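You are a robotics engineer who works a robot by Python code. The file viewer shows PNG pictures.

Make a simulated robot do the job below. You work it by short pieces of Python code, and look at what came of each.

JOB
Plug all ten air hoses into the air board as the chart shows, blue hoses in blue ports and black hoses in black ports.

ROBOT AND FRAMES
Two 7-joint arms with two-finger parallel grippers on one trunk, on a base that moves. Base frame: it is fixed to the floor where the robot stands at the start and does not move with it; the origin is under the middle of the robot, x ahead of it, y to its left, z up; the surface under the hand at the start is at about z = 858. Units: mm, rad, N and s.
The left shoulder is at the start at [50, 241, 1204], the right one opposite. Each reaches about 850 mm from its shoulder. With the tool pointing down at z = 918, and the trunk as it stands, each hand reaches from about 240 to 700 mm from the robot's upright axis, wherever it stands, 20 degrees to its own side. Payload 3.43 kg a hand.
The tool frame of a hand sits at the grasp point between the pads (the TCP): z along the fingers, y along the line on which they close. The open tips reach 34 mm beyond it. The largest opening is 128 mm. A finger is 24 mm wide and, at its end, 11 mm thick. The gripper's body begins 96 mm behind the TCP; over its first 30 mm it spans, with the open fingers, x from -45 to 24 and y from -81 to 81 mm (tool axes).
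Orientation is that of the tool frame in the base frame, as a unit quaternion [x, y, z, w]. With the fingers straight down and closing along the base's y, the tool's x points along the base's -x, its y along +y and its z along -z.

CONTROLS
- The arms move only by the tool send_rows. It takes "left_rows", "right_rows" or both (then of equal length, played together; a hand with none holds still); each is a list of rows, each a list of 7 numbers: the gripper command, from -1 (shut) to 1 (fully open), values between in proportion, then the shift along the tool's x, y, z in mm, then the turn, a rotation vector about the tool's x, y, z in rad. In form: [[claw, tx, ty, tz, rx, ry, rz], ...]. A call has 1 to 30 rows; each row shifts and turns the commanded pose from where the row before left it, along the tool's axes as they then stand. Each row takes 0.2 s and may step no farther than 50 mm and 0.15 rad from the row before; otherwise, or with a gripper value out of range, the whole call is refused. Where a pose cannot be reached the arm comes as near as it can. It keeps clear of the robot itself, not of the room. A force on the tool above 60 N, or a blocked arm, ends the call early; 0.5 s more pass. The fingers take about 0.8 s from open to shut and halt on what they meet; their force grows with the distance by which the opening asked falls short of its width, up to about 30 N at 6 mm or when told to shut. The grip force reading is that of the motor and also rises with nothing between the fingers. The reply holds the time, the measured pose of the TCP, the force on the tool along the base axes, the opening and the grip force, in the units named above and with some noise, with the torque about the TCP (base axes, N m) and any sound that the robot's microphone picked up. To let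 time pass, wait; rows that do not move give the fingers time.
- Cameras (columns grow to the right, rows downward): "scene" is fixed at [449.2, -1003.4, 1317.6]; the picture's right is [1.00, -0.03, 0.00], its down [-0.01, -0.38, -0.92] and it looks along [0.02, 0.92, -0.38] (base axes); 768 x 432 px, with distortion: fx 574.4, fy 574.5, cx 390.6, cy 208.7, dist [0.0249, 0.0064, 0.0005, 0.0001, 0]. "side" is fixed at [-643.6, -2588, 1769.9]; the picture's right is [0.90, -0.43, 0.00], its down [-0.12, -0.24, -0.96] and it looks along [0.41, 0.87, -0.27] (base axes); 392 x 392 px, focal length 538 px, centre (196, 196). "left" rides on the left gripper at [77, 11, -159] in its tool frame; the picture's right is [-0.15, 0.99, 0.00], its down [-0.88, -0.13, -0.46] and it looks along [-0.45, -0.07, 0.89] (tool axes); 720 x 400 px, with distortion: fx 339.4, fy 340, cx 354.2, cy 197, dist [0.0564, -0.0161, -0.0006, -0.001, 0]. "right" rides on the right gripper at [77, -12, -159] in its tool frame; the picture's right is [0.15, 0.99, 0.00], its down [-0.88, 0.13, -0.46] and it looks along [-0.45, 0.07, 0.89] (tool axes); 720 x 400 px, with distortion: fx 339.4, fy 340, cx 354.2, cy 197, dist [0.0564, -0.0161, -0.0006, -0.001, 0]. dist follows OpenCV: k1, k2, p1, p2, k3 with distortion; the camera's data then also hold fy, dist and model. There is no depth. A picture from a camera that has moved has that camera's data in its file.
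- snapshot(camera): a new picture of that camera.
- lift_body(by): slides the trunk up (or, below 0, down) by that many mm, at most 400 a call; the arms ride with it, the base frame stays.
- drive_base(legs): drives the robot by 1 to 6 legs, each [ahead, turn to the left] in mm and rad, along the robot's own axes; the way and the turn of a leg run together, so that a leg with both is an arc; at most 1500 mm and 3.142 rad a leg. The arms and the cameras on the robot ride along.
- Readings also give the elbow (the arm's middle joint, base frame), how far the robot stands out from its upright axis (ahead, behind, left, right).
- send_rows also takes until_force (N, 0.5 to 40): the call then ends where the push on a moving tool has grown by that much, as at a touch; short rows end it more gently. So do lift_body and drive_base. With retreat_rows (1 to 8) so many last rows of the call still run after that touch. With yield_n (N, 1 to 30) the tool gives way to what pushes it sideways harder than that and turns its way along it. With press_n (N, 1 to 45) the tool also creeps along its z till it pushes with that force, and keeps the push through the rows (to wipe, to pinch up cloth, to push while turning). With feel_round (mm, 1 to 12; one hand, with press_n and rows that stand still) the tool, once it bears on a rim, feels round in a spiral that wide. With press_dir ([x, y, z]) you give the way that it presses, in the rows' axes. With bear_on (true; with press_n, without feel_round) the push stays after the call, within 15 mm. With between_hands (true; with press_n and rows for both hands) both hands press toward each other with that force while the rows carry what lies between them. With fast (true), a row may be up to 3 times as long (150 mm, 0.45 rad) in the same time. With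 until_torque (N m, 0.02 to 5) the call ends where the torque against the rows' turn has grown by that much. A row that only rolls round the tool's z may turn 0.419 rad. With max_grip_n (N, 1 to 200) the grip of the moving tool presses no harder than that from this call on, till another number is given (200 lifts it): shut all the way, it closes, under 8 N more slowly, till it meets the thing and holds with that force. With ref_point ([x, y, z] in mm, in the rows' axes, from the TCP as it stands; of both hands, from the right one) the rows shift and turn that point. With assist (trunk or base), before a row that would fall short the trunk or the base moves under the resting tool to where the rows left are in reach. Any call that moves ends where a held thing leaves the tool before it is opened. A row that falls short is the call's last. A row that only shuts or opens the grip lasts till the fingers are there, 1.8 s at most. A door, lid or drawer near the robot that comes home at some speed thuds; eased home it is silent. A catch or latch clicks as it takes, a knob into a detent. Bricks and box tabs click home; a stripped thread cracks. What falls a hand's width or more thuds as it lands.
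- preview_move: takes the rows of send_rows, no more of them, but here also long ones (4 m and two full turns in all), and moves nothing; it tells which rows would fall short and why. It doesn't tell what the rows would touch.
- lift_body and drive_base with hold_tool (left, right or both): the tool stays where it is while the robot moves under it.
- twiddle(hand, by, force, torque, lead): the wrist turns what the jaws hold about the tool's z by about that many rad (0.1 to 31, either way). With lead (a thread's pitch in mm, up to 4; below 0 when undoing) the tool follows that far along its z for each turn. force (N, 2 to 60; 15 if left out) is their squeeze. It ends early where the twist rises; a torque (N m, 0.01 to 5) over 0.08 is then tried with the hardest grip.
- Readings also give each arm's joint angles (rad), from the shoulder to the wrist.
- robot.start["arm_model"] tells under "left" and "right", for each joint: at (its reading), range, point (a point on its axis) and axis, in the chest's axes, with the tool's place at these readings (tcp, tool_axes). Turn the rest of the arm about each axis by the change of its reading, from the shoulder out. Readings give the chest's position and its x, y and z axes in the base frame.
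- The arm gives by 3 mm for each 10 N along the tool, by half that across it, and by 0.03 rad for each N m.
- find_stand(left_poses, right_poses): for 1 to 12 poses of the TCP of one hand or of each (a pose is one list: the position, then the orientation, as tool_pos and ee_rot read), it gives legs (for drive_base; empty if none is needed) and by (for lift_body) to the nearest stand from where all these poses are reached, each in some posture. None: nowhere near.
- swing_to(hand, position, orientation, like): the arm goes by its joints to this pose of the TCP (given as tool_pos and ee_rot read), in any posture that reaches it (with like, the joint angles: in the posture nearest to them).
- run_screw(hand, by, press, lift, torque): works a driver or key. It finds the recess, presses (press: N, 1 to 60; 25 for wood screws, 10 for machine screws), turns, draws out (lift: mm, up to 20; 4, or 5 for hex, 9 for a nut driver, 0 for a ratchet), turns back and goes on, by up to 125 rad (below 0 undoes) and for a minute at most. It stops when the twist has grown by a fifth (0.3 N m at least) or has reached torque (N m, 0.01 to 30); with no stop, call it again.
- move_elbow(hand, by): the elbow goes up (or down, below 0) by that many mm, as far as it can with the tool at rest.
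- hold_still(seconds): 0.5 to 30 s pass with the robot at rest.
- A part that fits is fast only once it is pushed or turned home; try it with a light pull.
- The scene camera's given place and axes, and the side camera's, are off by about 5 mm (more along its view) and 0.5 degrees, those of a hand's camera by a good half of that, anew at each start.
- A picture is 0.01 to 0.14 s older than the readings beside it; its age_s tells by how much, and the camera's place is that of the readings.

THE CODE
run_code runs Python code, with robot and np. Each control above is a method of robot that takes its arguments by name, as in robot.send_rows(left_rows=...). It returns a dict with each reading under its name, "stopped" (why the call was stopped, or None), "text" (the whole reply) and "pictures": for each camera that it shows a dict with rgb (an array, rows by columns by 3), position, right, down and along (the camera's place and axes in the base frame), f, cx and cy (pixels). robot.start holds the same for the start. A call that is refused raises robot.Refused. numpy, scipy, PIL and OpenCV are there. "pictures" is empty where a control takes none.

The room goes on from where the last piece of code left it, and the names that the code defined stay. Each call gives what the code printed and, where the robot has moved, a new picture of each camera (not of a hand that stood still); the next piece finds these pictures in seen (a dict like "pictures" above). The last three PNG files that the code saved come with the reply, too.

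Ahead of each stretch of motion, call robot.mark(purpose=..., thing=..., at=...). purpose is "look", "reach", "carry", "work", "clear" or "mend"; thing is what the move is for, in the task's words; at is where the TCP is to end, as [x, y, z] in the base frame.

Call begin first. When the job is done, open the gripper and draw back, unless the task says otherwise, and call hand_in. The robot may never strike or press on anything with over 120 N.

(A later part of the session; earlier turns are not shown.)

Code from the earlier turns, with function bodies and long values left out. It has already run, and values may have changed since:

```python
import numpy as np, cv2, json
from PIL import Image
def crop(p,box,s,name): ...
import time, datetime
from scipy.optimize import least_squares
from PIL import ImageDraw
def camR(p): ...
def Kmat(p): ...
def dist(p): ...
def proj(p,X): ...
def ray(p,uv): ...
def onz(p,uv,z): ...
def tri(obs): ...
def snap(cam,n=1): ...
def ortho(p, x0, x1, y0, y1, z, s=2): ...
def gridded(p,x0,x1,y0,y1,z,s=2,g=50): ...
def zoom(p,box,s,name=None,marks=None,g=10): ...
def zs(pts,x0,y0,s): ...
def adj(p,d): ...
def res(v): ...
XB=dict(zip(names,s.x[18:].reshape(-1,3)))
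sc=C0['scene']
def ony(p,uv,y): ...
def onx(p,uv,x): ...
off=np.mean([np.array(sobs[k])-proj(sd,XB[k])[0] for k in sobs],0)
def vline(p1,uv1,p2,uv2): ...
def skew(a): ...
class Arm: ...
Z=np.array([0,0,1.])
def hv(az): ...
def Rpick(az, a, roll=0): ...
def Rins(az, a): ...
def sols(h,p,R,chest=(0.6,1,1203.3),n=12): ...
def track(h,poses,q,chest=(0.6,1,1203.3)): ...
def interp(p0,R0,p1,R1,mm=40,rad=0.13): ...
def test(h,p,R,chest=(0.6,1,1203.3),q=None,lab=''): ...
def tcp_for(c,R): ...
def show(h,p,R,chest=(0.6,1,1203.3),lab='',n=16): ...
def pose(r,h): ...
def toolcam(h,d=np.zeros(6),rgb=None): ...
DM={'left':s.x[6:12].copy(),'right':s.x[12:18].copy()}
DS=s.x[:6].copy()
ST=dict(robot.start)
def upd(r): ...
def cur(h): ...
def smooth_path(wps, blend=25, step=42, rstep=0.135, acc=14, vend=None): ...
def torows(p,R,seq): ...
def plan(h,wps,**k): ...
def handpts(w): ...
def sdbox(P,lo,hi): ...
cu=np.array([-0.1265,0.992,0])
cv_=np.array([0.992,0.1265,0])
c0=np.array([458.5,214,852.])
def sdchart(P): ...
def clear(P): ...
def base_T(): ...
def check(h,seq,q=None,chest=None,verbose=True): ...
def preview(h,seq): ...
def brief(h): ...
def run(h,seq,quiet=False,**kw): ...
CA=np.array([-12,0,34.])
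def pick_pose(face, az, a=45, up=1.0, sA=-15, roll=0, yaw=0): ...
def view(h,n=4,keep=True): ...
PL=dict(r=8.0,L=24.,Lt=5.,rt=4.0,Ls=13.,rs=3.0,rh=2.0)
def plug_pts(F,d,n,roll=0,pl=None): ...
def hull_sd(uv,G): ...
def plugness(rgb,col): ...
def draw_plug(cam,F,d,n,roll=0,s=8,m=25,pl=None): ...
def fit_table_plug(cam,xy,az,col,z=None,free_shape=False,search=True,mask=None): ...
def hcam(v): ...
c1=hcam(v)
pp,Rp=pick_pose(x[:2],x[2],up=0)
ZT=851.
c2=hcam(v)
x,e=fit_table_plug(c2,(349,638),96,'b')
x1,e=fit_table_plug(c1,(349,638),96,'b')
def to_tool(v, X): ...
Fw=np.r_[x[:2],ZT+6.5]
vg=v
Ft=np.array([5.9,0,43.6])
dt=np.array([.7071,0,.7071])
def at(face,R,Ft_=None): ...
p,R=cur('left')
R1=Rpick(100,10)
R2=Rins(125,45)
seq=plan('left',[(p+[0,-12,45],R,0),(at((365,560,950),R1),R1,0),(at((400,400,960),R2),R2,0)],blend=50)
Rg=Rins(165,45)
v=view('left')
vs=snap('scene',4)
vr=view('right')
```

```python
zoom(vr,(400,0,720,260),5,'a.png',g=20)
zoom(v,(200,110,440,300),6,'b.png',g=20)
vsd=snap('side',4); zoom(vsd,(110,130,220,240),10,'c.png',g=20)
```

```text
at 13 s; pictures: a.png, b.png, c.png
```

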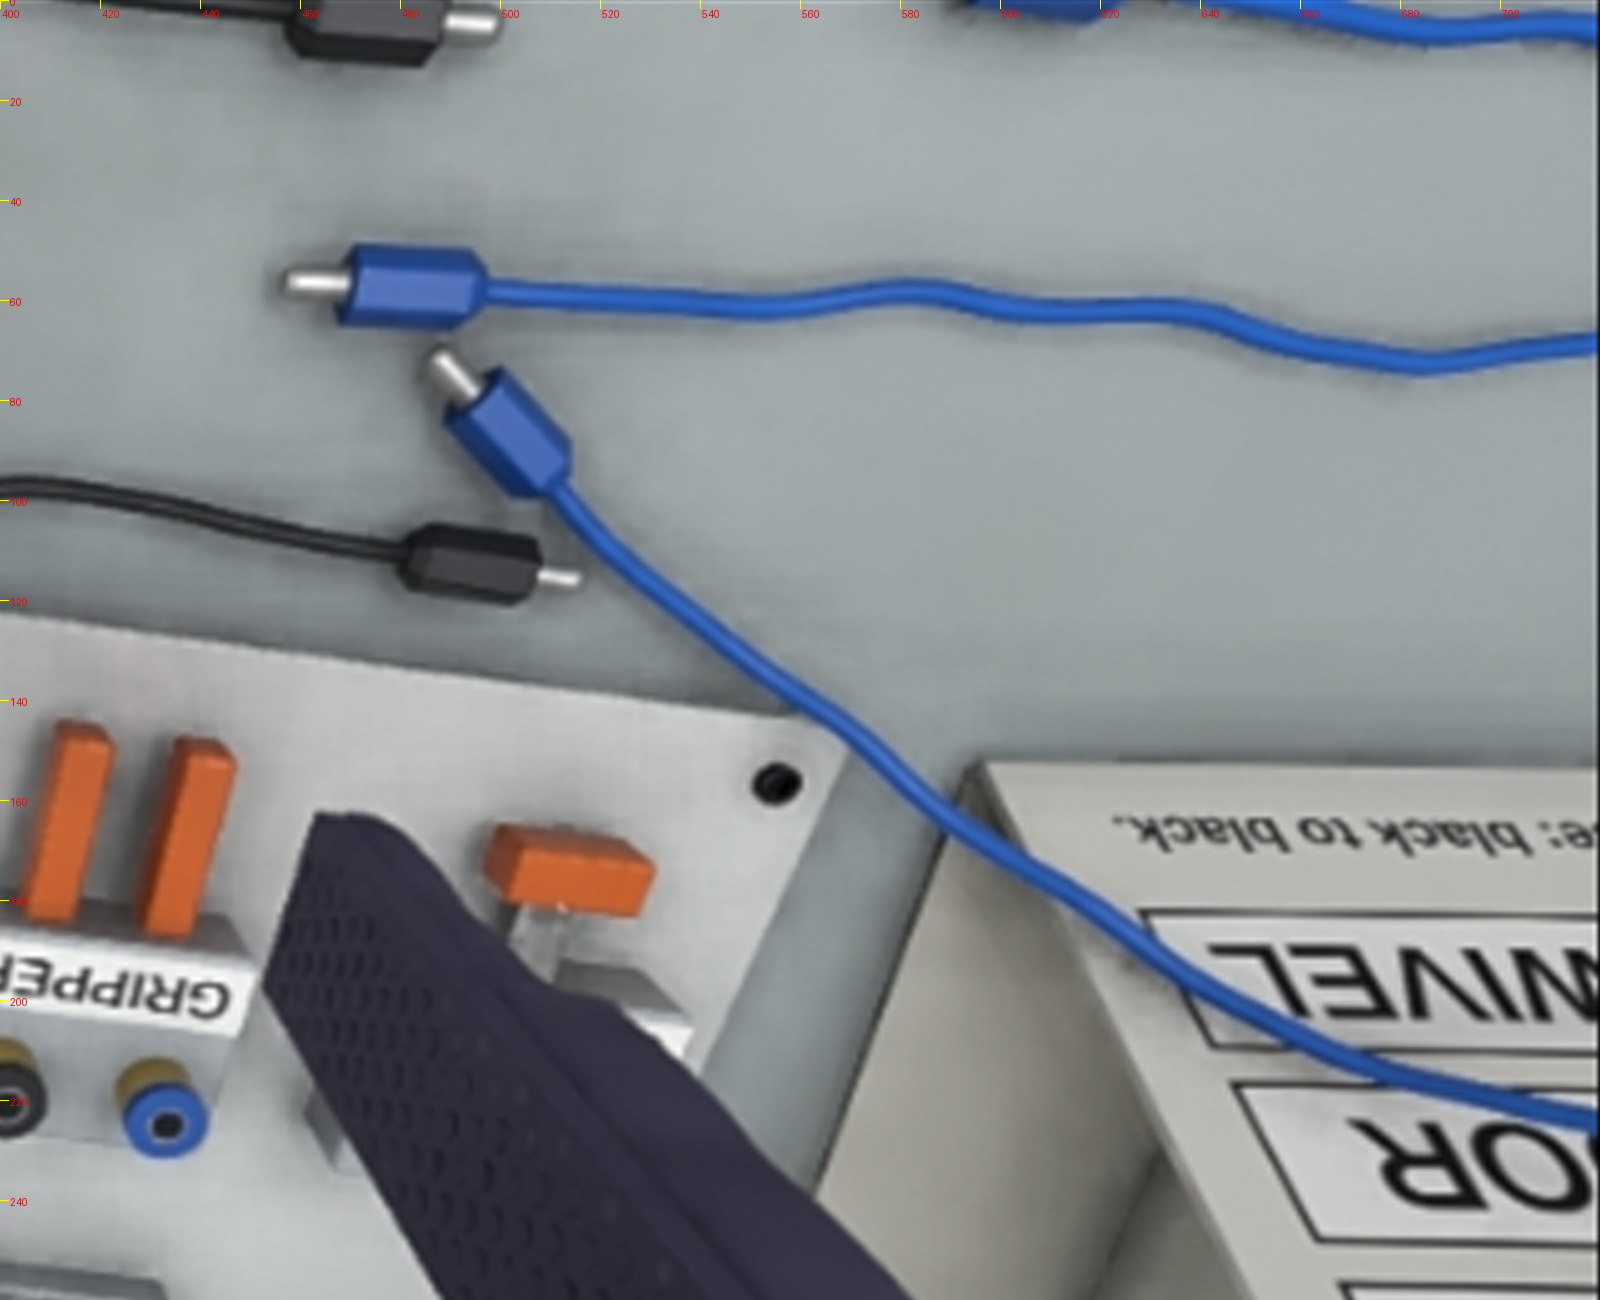

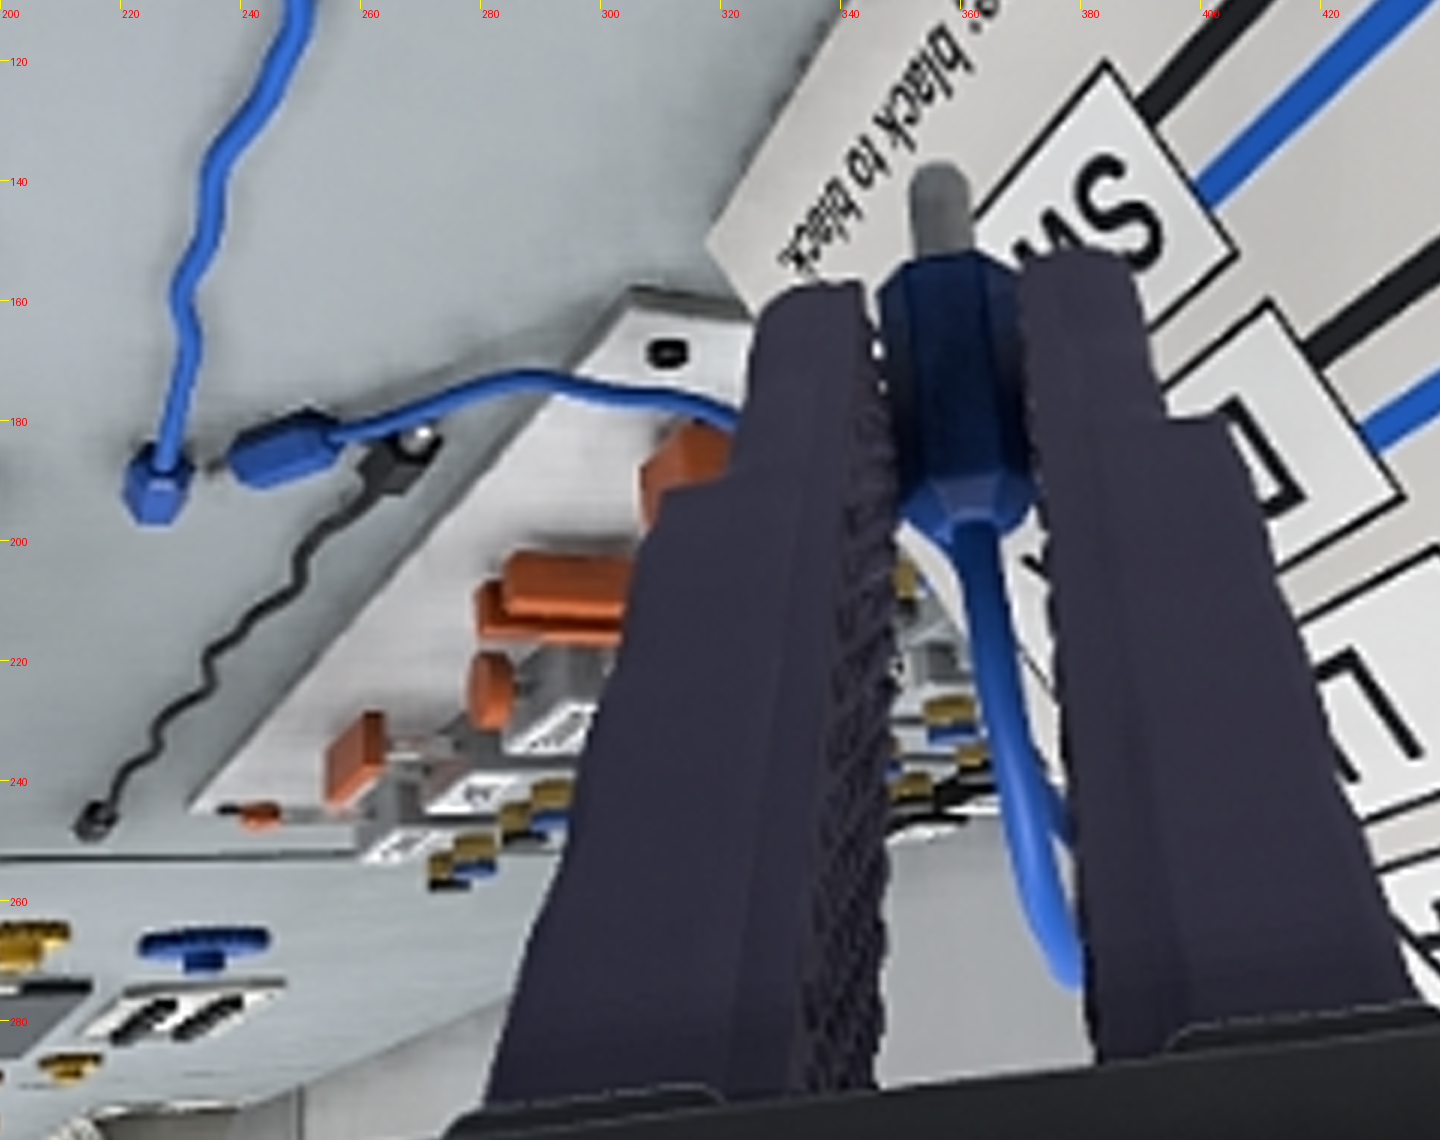

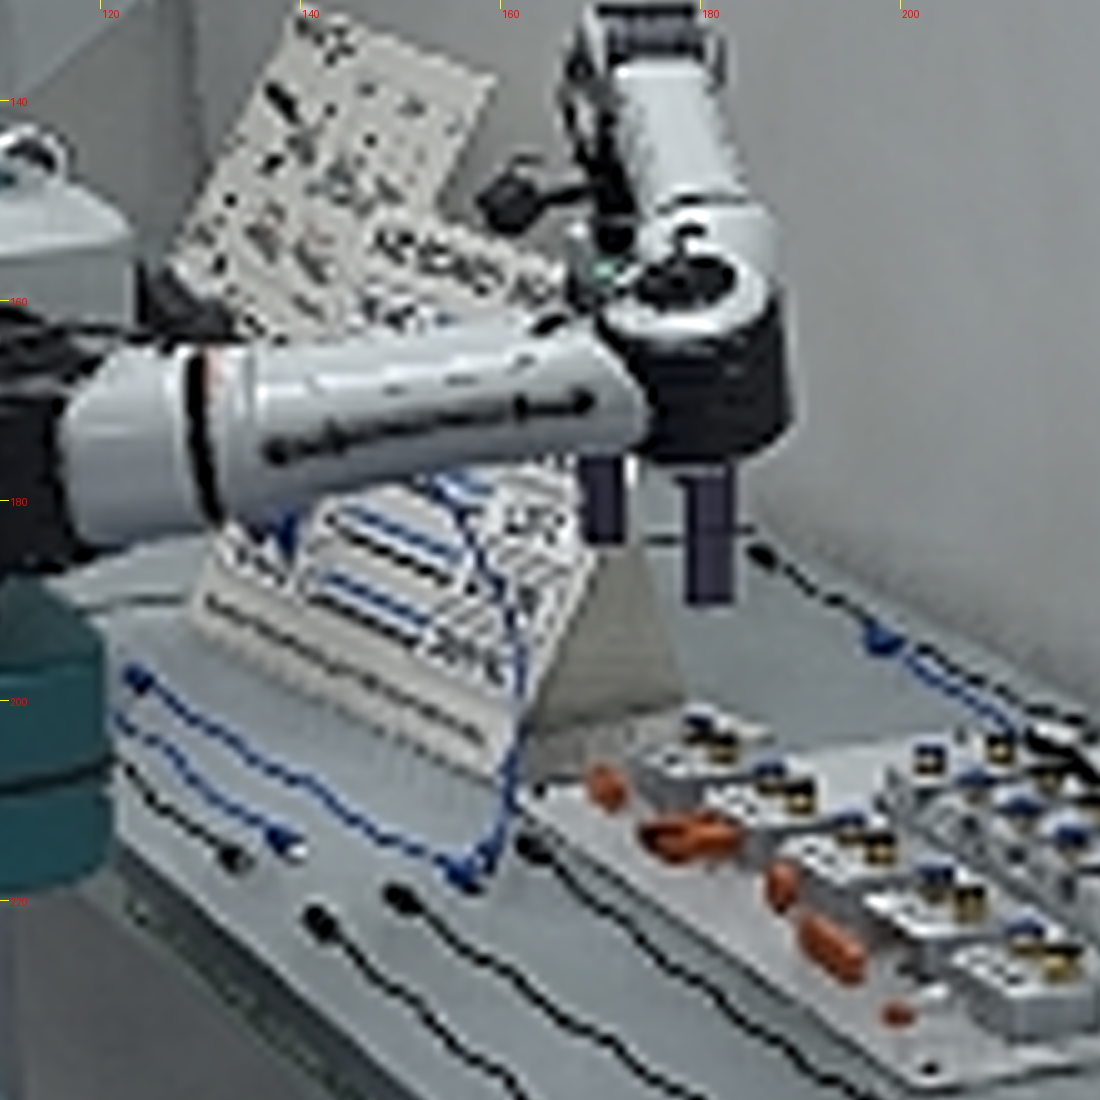

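```python
from scipy.interpolate import CubicSpline
def Z2(pts,x0,y0,s): return np.array(pts,float)/s+[x0,y0]
scv=adj(vs,DS); crv=hcam(vr); clv=hcam(v); sdv=dict(vsd); sdv['cx']+=off[0]; sdv['cy']+=off[1]
cobs=[(scv,Z2([(548,435),(662,425),(695,455),(720,520),(745,600),(762,690),(750,790),(722,850),(685,920),(640,990),(600,1028),(560,1048)],270,40,6),1),
 (crv,Z2([(555,487),(620,570),(760,675),(860,742),(950,822),(1100,910),(1200,985),(1350,1062),(1500,1100),(1598,1120)],400,0,5),1),
 (clv,Z2([(975,525),(990,680),(1020,840),(1070,975),(1070,850),(735,415),(680,400),(600,390),(530,378),(430,410),(335,435)],200,110,6),.7),
 (sdv,Z2([(435,475),(485,575),(520,640),(518,740),(505,820),(490,860)],110,130,10),.7)]
p,R=cur('left'); rear=p+R@(Ft-dt*27.5)
x,e=fit_table_plug(crv,onz(crv,(494.5,78.5),858)[0][:2],-125,'b'); print('free plug',x,e)
rear2=np.r_[x[:2],ZT+6.5]-hv(x[2])*27.5
N=15
init=np.array([rear,rear+[3,-3,30],[425,370,1035],[450,340,1020],[480,280,960],[470,200,880],[440,140,860],rear2]); tt=np.r_[0,np.cumsum(np.linalg.norm(np.diff(init,axis=0),axis=1))]
X=CubicSpline(tt,init)(np.linspace(0,tt[-1],N))
def cres(w):
    X=np.r_[[rear],w.reshape(-1,3),[rear2]]; C=CubicSpline(np.arange(N),X)(np.linspace(0,N-1,600)); r=[]
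    for c,o,wt in cobs:
        u=proj(c,C); a_=u[:-1]; b_=u[1:]-a_
        for q in o:
            t=np.clip(((q-a_)*b_).sum(1)/((b_*b_).sum(1)+1e-9),0,1); r.append(wt*np.linalg.norm(a_+b_*t[:,None]-q,axis=1).min())
    L=np.linalg.norm(np.diff(X,axis=0),axis=1); r+=list(L-L.mean()); r+=list(0.05*np.diff(X,2,axis=0).ravel()); r+=list(np.minimum(X[:,2]-ZT-2.5,0))
    return np.array(r)
o=least_squares(cres,X[1:-1].ravel()); X=np.r_[[rear],o.x.reshape(-1,3),[rear2]]; print(o.cost); print(X.round(0)); Ls=np.linalg.norm(np.diff(X,axis=0),axis=1); print(Ls.sum())
T_=np.diff(X,axis=0)/Ls[:,None]; T_=np.r_[[Z],T_]; print('bend deg',np.degrees(np.arccos((T_[1:]*T_[:-1]).sum(1))))
print('chart dist',sdchart(X)); Xobs1=X
zoom(vs,(270,40,470,250),5,'a.png',g=20,marks=proj(scv,X))
```

```text
free plug [ 394.2    71.42 -123.96] 0.1277073720090705
6.039115525603593
[[ 399.  400.  987.]
 [ 408.  386. 1013.]
 [ 425.  364. 1025.]
 [ 444.  340. 1026.]
 [ 462.  317. 1014.]
 [ 471.  297.  993.]
 [ 479.  281.  969.]
 [ 486.  262.  945.]
 [ 487.  243.  921.]
 [ 476.  222.  901.]
 [ 466.  196.  888.]
 [ 452.  172.  875.]
 [ 440.  147.  862.]
 [ 428.  119.  859.]
 [ 410.   94.  858.]]
430.2176073349349
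bend deg [31.94 34.57 23.44 22.22 24.06 10.31  6.89  9.76 25.48 14.94  9.57  5.49 16.48 11.62]
chart dist [ 97.96 105.3   98.91  85.93  67.25  50.5   33.03  18.29   6.95   9.01  18.43  40.49  64.48  90.27 112.62]
at 13 s; pictures: a.png
```

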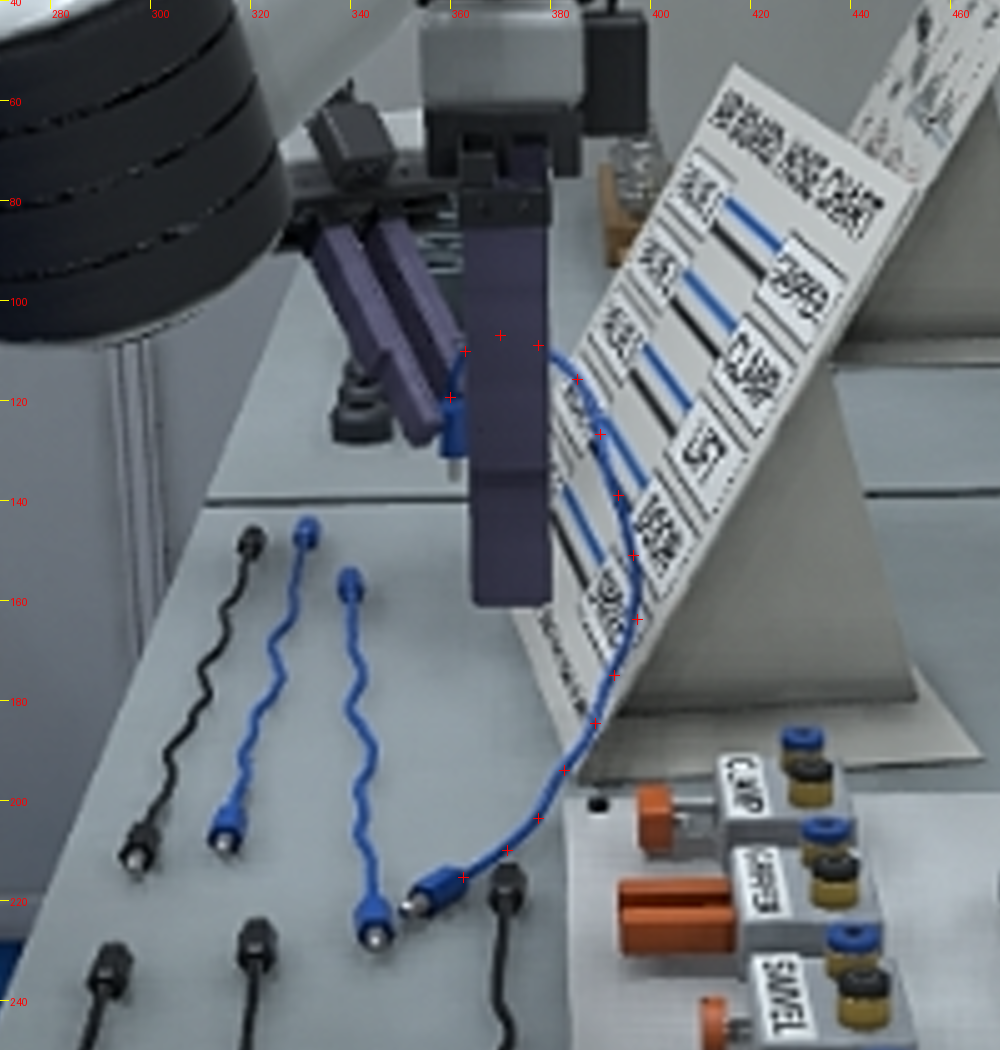

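```python
ACT=['CL','GR','SW','LI','DO']
def build_sdf():
    g=4.; xs=np.arange(160,900,g); ys=np.arange(-620,720,g); zs_=np.arange(820,1140,g)
    P=np.stack(np.meshgrid(xs,ys,zs_,indexing='ij'),-1).reshape(-1,3).astype(np.float32)
    d=sdbox(P,(240,-1700,770),(840,1800,851))
    bx=[((452,-356,840),(750,181,857.5)),((628,-232,840),(745,57,870))]
    for n in ACT:
        yc=(XB[n+'b'][1]+XB[n+'k'][1])/2; bx+=[((518,yc-34,840),(568,yc+34,886)),((482,yc-16,840),(520,yc+16,880))]
    for i in range(1,6):
        yc=XB[f'V{i}b'][1]; bx+=[((632,yc-20,840),(712,yc+20,886)),((712,yc-18,840),(742,yc+18,902))]
    for lo,hi in bx: d=np.minimum(d,sdbox(P,lo,hi))
    for n in XB:
        if n[-1] in 'bk':
            q=np.c_[np.linalg.norm(P[:,:2]-XB[n][:2],axis=1)-9.5,P[:,2]-903]; d=np.minimum(d,np.linalg.norm(np.maximum(q,0),axis=1)+np.minimum(q.max(1),0))
    d=np.minimum(np.minimum(d,sdchart(P)),868-P[:,0]).reshape(len(xs),len(ys),len(zs_)).astype(np.float32)
    G=np.stack(np.gradient(d,g),-1); G/=np.linalg.norm(G,axis=-1,keepdims=True)+1e-6
    return np.array([xs[0],ys[0],zs_[0]]),g,np.concatenate([d[...,None],G],-1)
t0=time.time(); SO,SG,SD=build_sdf(); print(time.time()-t0)
NS=21; LH=422.; lseg=LH/NS
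def rod_from(F1,d1,F2,d2,mid=None):
    a_=F1-d1*27.5; b_=F2-d2*27.5
    if mid is None: T=np.linspace(a_,b_,NS+1); T[2:-2,2]=853.5; T[3:-3,0]+=1.5*np.sin(np.arange(NS-5)*1.1)
    else:
        tt=np.r_[0,np.cumsum(np.linalg.norm(np.diff(mid,axis=0),axis=1))]; T=CubicSpline(tt,mid)(np.linspace(0,tt[-1],NS+1))
    return np.r_[[F1],T,[F2]]
RL=np.r_[27.5,np.full(NS,lseg),27.5]; RAD=np.r_[6.5,6.5,np.full(NS-1,2.6),6.5,6.5]
HB=[((-12,6.5,-96),(12,22,34)),((-12,-22,-96),(12,-6.5,34)),((-40,-62,-170),(24,62,-96))]
def simulate(X,traj,Lg=75,mp=4.,mu=0.6,fix2=None,settle=0.6,dt=5e-4,hand=True,rec=False):
    # X: (B,n,3); traj: list per batch of list of (p,R,F,d) at 0.2 s; node 0,1 are driven
    X=np.array(X,float); B=len(X); V=np.zeros_like(X); g=9810.
    m=np.ones((B,NS+3,1)); m[:,[0,1,-2,-1],0]=(np.ones(B)*mp/2)[:,None]+.25
    kb=(g*np.ones(B)*np.array(Lg,float)**3/lseg**2)[:,None,None]*np.r_[2,np.ones(NS-1),2][None,:,None]; mu=(np.ones(B)*mu)[:,None]
    n=max(len(t) for t in traj); traj=[list(t)+[t[-1]]*(n-len(t)+int(settle/0.2)) for t in traj]; n=len(traj[0])
    Fs=np.array([[w[2] for w in t] for t in traj]); Ds=np.array([[w[3] for w in t] for t in traj])
    Ps=np.array([[w[0] for w in t] for t in traj]); Rs=np.array([[w[1] for w in t] for t in traj]); out=[]
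    ns=int(0.2/dt); lim=np.array(SD.shape[:3])-1
    for k in range(n-1):
        for j in range(ns):
            u=(j+1)/ns; F=Fs[:,k]*(1-u)+Fs[:,k+1]*u; d=Ds[:,k]*(1-u)+Ds[:,k+1]*u
            E=X[:,1:]-X[:,:-1]; l=np.sqrt((E*E).sum(-1,keepdims=True)); T=E/l
            dV=V[:,1:]-V[:,:-1]
            fe=T*(6e5*(l-RL[None,:,None])+150*(dV*T).sum(-1,keepdims=True))
            Td=(dV-(dV*T).sum(-1,keepdims=True)*T)/l
            dT=kb*((T[:,1:]-T[:,:-1])+0.002*(Td[:,1:]-Td[:,:-1])); gT=np.zeros_like(T); gT[:,1:]+=dT; gT[:,:-1]-=dT
            fe+=(gT-(gT*T).sum(-1,keepdims=True)*T)/l
            f=np.zeros_like(X); f[:,:-1]+=fe; f[:,1:]-=fe; f[...,2]-=m[...,0]*g; f-=4*V*m
            if hand and j%2==0:
                p=Ps[:,k]*(1-u)+Ps[:,k+1]*u; R=Rs[:,k]*(1-u)+Rs[:,k+1]*u; Q=np.einsum('bni,bij->bnj',X-p[:,None],R); fq=np.zeros_like(Q)
                for lo,hi in HB:
                    e=Q-np.clip(Q,np.array(lo)+4,np.array(hi)-4); de=np.sqrt((e*e).sum(-1,keepdims=True))+1e-6; fq+=e/de*np.maximum(7.5-de,0)*3e4
                fq[:,:2]=0; fh=np.einsum('bnj,bij->bni',fq,R)
            if hand: f+=fh
            idx=np.clip(np.rint((X-SO)/SG).astype(int),0,lim); S=SD[idx[...,0],idx[...,1],idx[...,2]]; nn=S[...,1:]
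            pen=RAD-(S[...,0]+((X-SO-idx*SG)*nn).sum(-1)); vn=(V*nn).sum(-1)
            fn=np.maximum((1e5*pen-300*vn)*m[...,0],0)*(pen>0); f+=nn*fn[...,None]
            V+=f/m*dt
            vt=V-(V*nn).sum(-1,keepdims=True)*nn; sp=np.sqrt((vt*vt).sum(-1))+1e-9
            V-=vt*np.minimum(1,mu*fn/m[...,0]*dt/sp)[...,None]
            X+=V*dt; X[:,0]=F; X[:,1]=F-d*27.5; V[:,:2]=((Fs[:,k+1]-Fs[:,k])/0.2)[:,None]
            if fix2 is not None: X[:,-1]=fix2; X[:,-2]=fix2+Z*27.5; V[:,-2:]=0
        out.append(X.copy())
    return np.array(out) if rec else X
def mktraj(start,seq,Ft_=None,dt_=None):
    Ft_=Ft if Ft_ is None else Ft_; dt_=np.array([.7071,0,.7071]) if dt_ is None else dt_
    return [(p,R,p+R@Ft_,R@dt_) for p,R,*_ in [start]+list(seq)]
def endstate(X): d=X[-1]-X[-2]; return X[-1].round(0),round(np.degrees(np.arctan2(d[1],d[0]))),round(np.degrees(np.arcsin(d[2]/27.5)))
tr=mktraj(vg['tool'],seq); Xi=rod_from(tr[0][2],tr[0][3],np.array([402,159,857.5]),hv(-84))
par=[(Lg,mp,mu) for Lg in (55,70,85,100) for mp in (2,5,10) for mu in (.3,.7)]
t0=time.time(); Xs=simulate([Xi]*len(par),[tr]*len(par),*np.array(par).T); print(time.time()-t0)
C=CubicSpline(np.arange(15),Xobs1)(np.linspace(0,14,NS+1))
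for pr,X in zip(par,Xs): print(pr,endstate(X),'top',X[:,2].max().round(),'rms',np.sqrt(((X[1:-1]-C)**2).sum(1).mean()).round())
```

```text
23.81203842163086
2.2506086826324463
(55, 2, 0.3) (array([409., 159., 858.]), -70, 2) top 1003.0 rms 138.0
(55, 2, 0.7) (array([401., 167., 858.]), -86, 2) top 1003.0 rms 143.0
(55, 5, 0.3) (array([408., 163., 857.]), -72, 0) top 1003.0 rms 140.0
(55, 5, 0.7) (array([401., 165., 857.]), -85, 0) top 1003.0 rms 143.0
(55, 10, 0.3) (array([405., 165., 857.]), -77, 0) top 1003.0 rms 141.0
(55, 10, 0.7) (array([401., 163., 857.]), -84, 0) top 1003.0 rms 141.0
(70, 2, 0.3) (array([390., 125., 859.]), -81, 3) top 1010.0 rms 90.0
(70, 2, 0.7) (array([409., 165., 859.]), -69, 3) top 1007.0 rms 125.0
(70, 5, 0.3) (array([407., 141., 857.]), -78, 1) top 1009.0 rms 100.0
(70, 5, 0.7) (array([409., 167., 857.]), -68, 1) top 1006.0 rms 128.0
(70, 10, 0.3) (array([408., 150., 857.]), -74, 0) top 1009.0 rms 107.0
(70, 10, 0.7) (array([406., 164., 857.]), -74, 0) top 1006.0 rms 127.0
(85, 2, 0.3) (array([371.,  76., 859.]), -107, 4) top 1017.0 rms 44.0
(85, 2, 0.7) (array([377., 145., 859.]), -87, 3) top 1016.0 rms 90.0
(85, 5, 0.3) (array([379.,  89., 858.]), -112, 2) top 1017.0 rms 41.0
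(85, 5, 0.7) (array([406., 154., 858.]), -78, 1) top 1016.0 rms 97.0
(85, 10, 0.3) (array([394., 124., 857.]), -98, 0) top 1018.0 rms 70.0
(85, 10, 0.7) (array([407., 161., 857.]), -74, 0) top 1016.0 rms 101.0
(100, 2, 0.3) (array([377.,  70., 859.]), -117, 5) top 1024.0 rms 25.0
(100, 2, 0.7) (array([352., 123., 859.]), -132, 5) top 1025.0 rms 38.0
(100, 5, 0.3) (array([380.,  82., 859.]), -121, 4) top 1024.0 rms 21.0
(100, 5, 0.7) (array([382., 134., 859.]), -106, 4) top 1025.0 rms 64.0
(100, 10, 0.3) (array([382.,  96., 857.]), -125, 1) top 1025.0 rms 22.0
(100, 10, 0.7) (array([398., 149., 858.]), -94, 1) top 1025.0 rms 82.0
at 13 s; pictures: none, as the robot has not moved
```

```python
par=[(Lg,mp,mu) for Lg in (95,103,111,120) for mp in (2,4,7,11) for mu in (.2,.3,.4,.5)]
Xs=simulate([Xi]*len(par),[tr]*len(par),*np.array(par).T)
rr=[np.sqrt(((X[1:-1]-C)**2).sum(1).mean()) for X in Xs]
for i in np.argsort(rr)[:8]: print(par[i],endstate(Xs[i]),'top',Xs[i][:,2].max().round(),'rms',rr[i].round(1))
def topview(curves,name=None,box=(220,880,-520,680),s=1.3,dots=()):
    x0,x1,y0,y1=box; im=Image.new('RGB',(int((y1-y0)*s),int((x1-x0)*s)),(200,205,205)); d=ImageDraw.Draw(im); f=lambda P:((y1-P[1])*s,(x1-P[0])*s)
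    d.rectangle([f((750,181)),f((452,-356))],fill=(235,235,235)); d.line([f((242,y0)),f((242,y1))],fill=0); d.line([f((840,y0)),f((840,y1))],fill=0)
    d.polygon([f(c0),f(c0+cu*420),f(c0+cu*420+cv_*190),f(c0+cv_*190)],fill=(220,210,180))
    for n in ACT:
        yc=(XB[n+'b'][1]+XB[n+'k'][1])/2; d.rectangle([f((568,yc+34)),f((518,yc-34))],outline=(90,90,90)); d.rectangle([f((518,yc+16)),f((482,yc-16))],outline=(230,120,30))
    d.rectangle([f((745,57)),f((628,-232))],outline=(90,90,90))
    for n in XB:
        if n[-1] in 'bk': u,w=f(XB[n]); d.ellipse([u-9*s,w-9*s,u+9*s,w+9*s],fill=(60,100,220) if n[-1]=='b' else (40,40,40))
    for x in range(250,880,50): d.text((2,f((x,0))[1]-5),str(x),fill=(255,0,0))
    for y in range(-500,700,50): d.text((f((0,y))[0]-8,2),str(y),fill=(255,0,0))
    cols=[(220,0,0),(0,150,0),(200,0,200),(0,150,200),(230,140,0),(110,60,0),(0,0,0),(120,120,255),(255,120,160),(120,170,0)]
    for i,X in enumerate(curves):
        c=cols[i%len(cols)]; d.line([f(P) for P in X],fill=c,width=2); d.line([f(X[-2]),f(X[-1])],fill=c,width=9); d.text(f(X[-1]+(X[-1]-X[-2])*.6),f'{i}',fill=c)
    for P in dots: u,w=f(P); d.ellipse([u-3,w-3,u+3,w+3],fill=(255,0,0))
    if name: im.save(name)
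    return im
Xnow=rod_from(tr[-1][2],tr[-1][3],np.r_[x[:2],857.5],hv(x[2]),Xobs1)
def toport(n,az,via,h='left'):
    Rg=Rins(az,45); return plan(h,[(at(vv[0],Rins(vv[1],45)),Rins(vv[1],45),0) for vv in via]+[(at(XB[n]+[0,0,25],Rg),Rg,0),(at(XB[n],Rg),Rg,0)],blend=40)
opts=[toport('CLb',165,[((470,200,950),150)]),toport('GRb',145,[((470,170,950),140)]),toport('V1b',140,[((490,170,970),140)]),toport('V2b',140,[((490,170,970),140)]),
      toport('CLb',165,[((470,200,1050),150),((553,138,1030),165)]),toport('V1b',140,[((490,170,1100),140),((648,28,1050),140)])]
for pr in [par[i] for i in np.argsort(rr)[[0,3]]]:
    Xs=simulate([Xnow]*len(opts),[mktraj(cur('left'),o_) for o_ in opts],*pr)
    print(pr,[endstate(X) for X in Xs],[X[:,2].max().round() for X in Xs]); topview(Xs,'a.png' if pr==par[np.argsort(rr)[0]] else 'b.png')
```

```text
(111, 11, 0.2) (array([390.,  77., 857.]), -120, 0) top 1030.0 rms 11.2
(111, 7, 0.3) (array([385.,  89., 857.]), -125, 0) top 1031.0 rms 12.7
(111, 2, 0.4) (array([382.,  80., 857.]), -122, 0) top 1030.0 rms 13.0
(111, 4, 0.4) (array([382.,  90., 857.]), -125, 0) top 1031.0 rms 13.1
(111, 2, 0.5) (array([379.,  90., 857.]), -126, 0) top 1030.0 rms 13.8
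(111, 4, 0.3) (array([387.,  72., 857.]), -119, 0) top 1030.0 rms 14.0
(103, 7, 0.2) (array([386.,  73., 857.]), -119, 1) top 1026.0 rms 15.6
(103, 11, 0.2) (array([385.,  87., 857.]), -122, 0) top 1026.0 rms 15.9
(111, 11, 0.2) [(array([397.,  61., 857.]), -137, 0), (array([385.,  62., 858.]), -125, 2), (array([383.,  65., 857.]), -137, 0), (array([371.,  91., 857.]), -154, 0), (array([393.,  59., 857.]), 141, 0), (array([397.,  67., 858.]), 118, 1)] [np.float64(981.0), np.float64(985.0), np.float64(982.0), np.float64(982.0), np.float64(986.0), np.float64(981.0)]
(111, 4, 0.4) [(array([395.,  61., 857.]), -142, -1), (array([396.,  59., 857.]), -138, 0), (array([390.,  61., 857.]), -133, 0), (array([396.,  61., 857.]), -136, 0), (array([407.,  72., 857.]), 160, -9), (array([402.,  67., 857.]), 119, 1)] [np.float64(982.0), np.float64(987.0), np.float64(982.0), np.float64(982.0), np.float64(1002.0), np.float64(983.0)]
at 13 s; pictures: a.png, b.png
```

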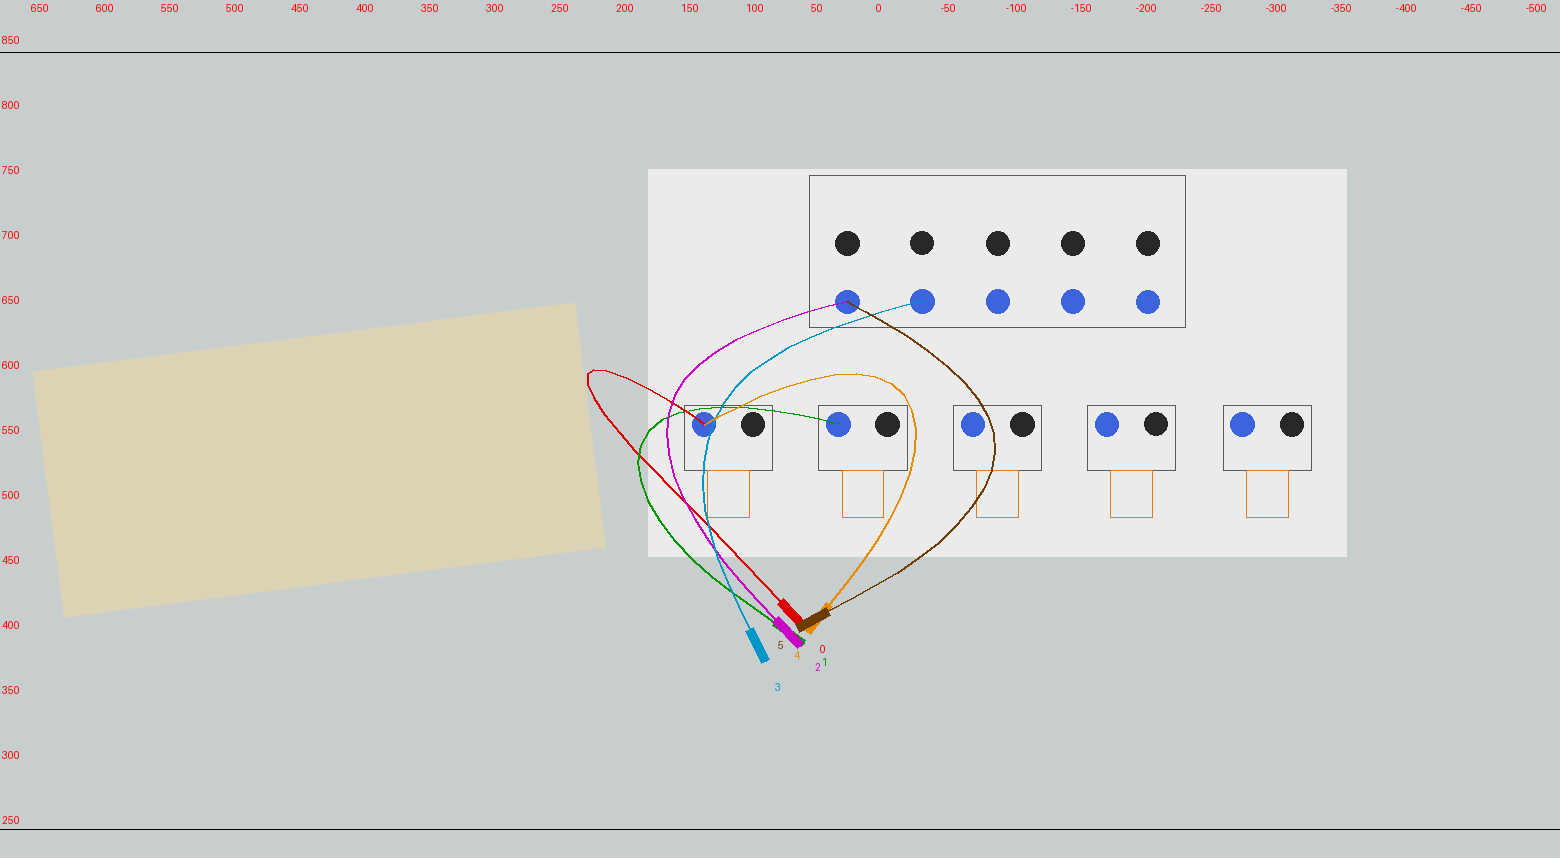

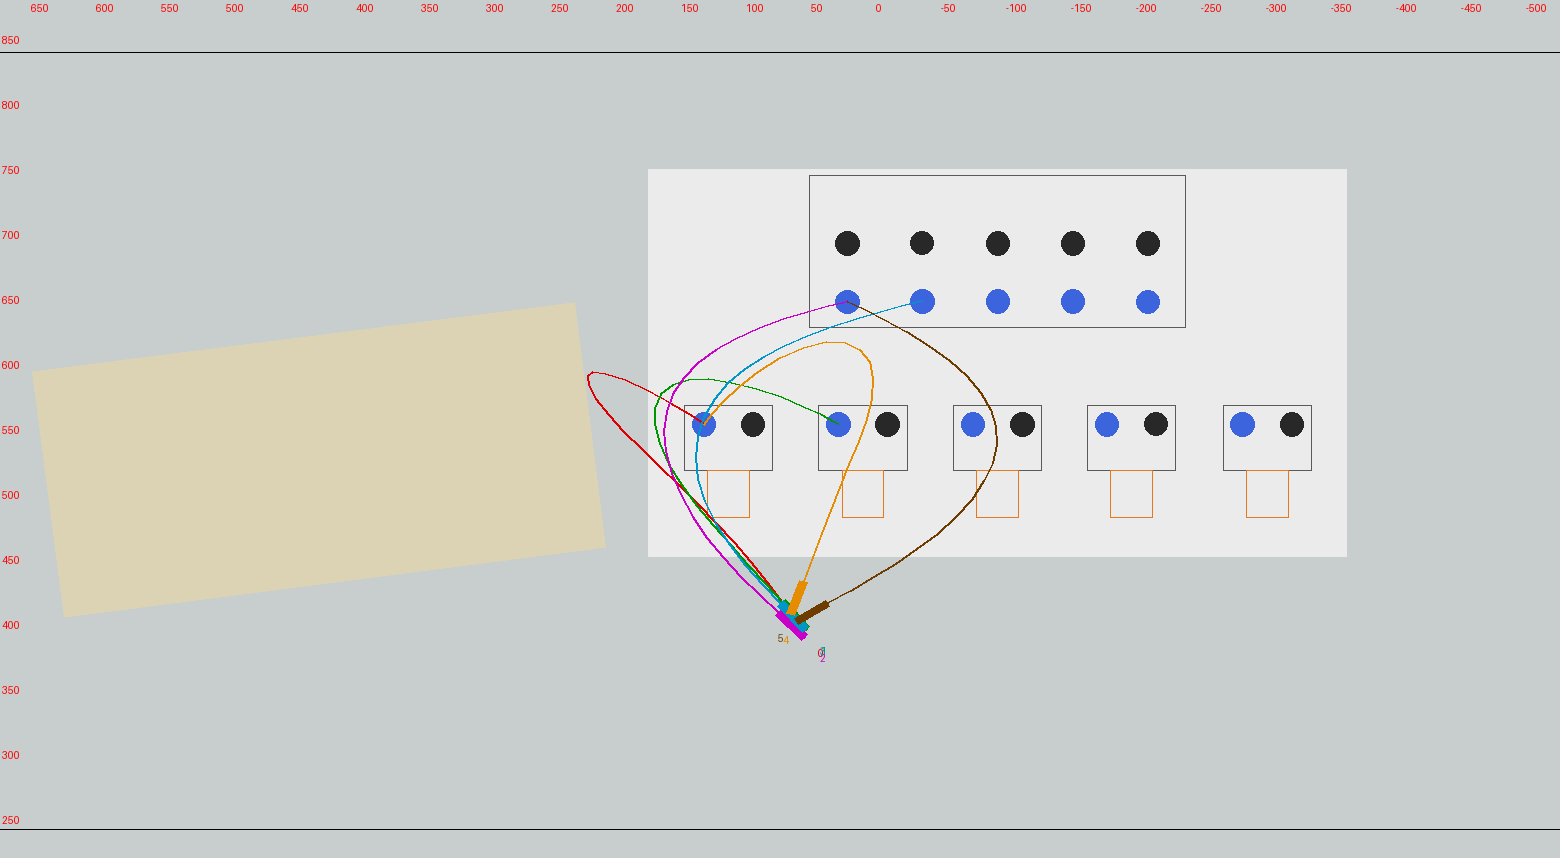

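```python
PAR=(109,5,0.33)
Rg=Rins(140,45); Rv=Rins(136,45)
seq=plan('left',[(at((485,170,975),Rv),Rv,0),(at(XB['V2b']+[-12,14,50],Rg),Rg,0),(at(XB['V2b']+[0,0,27],Rg),Rg,0)],blend=50)
check('left',seq); preview('left',seq)
Xp=simulate([Xnow],[mktraj(cur('left'),seq)],*PAR)[0]; print(endstate(Xp))
robot.mark(purpose='carry',thing='blue hose, first plug to VALVE 2 blue port',at=at(XB['V2b'],Rg).tolist())
r=run('left',seq)
v=view('left'); vs=snap('scene',4); vr=view('right'); zoom(vs,(330,100,560,260),6,'a.png',g=20,marks=proj(sc,Xp)); zoom(v,(200,40,520,260),5,'b.png',g=20); zoom(vr,(280,0,720,320),3.5,'c.png',g=20)
```

```text
left 16 rows; ik worst 0.000 margin 0.29 q [ 1.34  0.41 -1.42  1.48  1.03 -0.88  0.47] {'fing-valves': (27, 15), 'fing-chart': (39, 7)}
every row is in reach
(array([384.,  80., 857.]), -147, 0)
  >> ["left joints allow a turn about the tool's z of: [4.363, -3.316]"]
left t 16.3 pos [628.1 -12.7 961.3] F [0.0, -0.3, 0.6] T [-0.03, -0.02, 0.02] open 14.6 grip 29.9 q [1.667, 0.37, -1.93, 1.482, 1.189, -0.572, 0.707] stopped None
   off target [ 0.44 -0.18 -3.3 ] [ 0.43  0.02 -0.11]
at 16 s; pictures: scene, left, side, a.png, b.png, c.png
```

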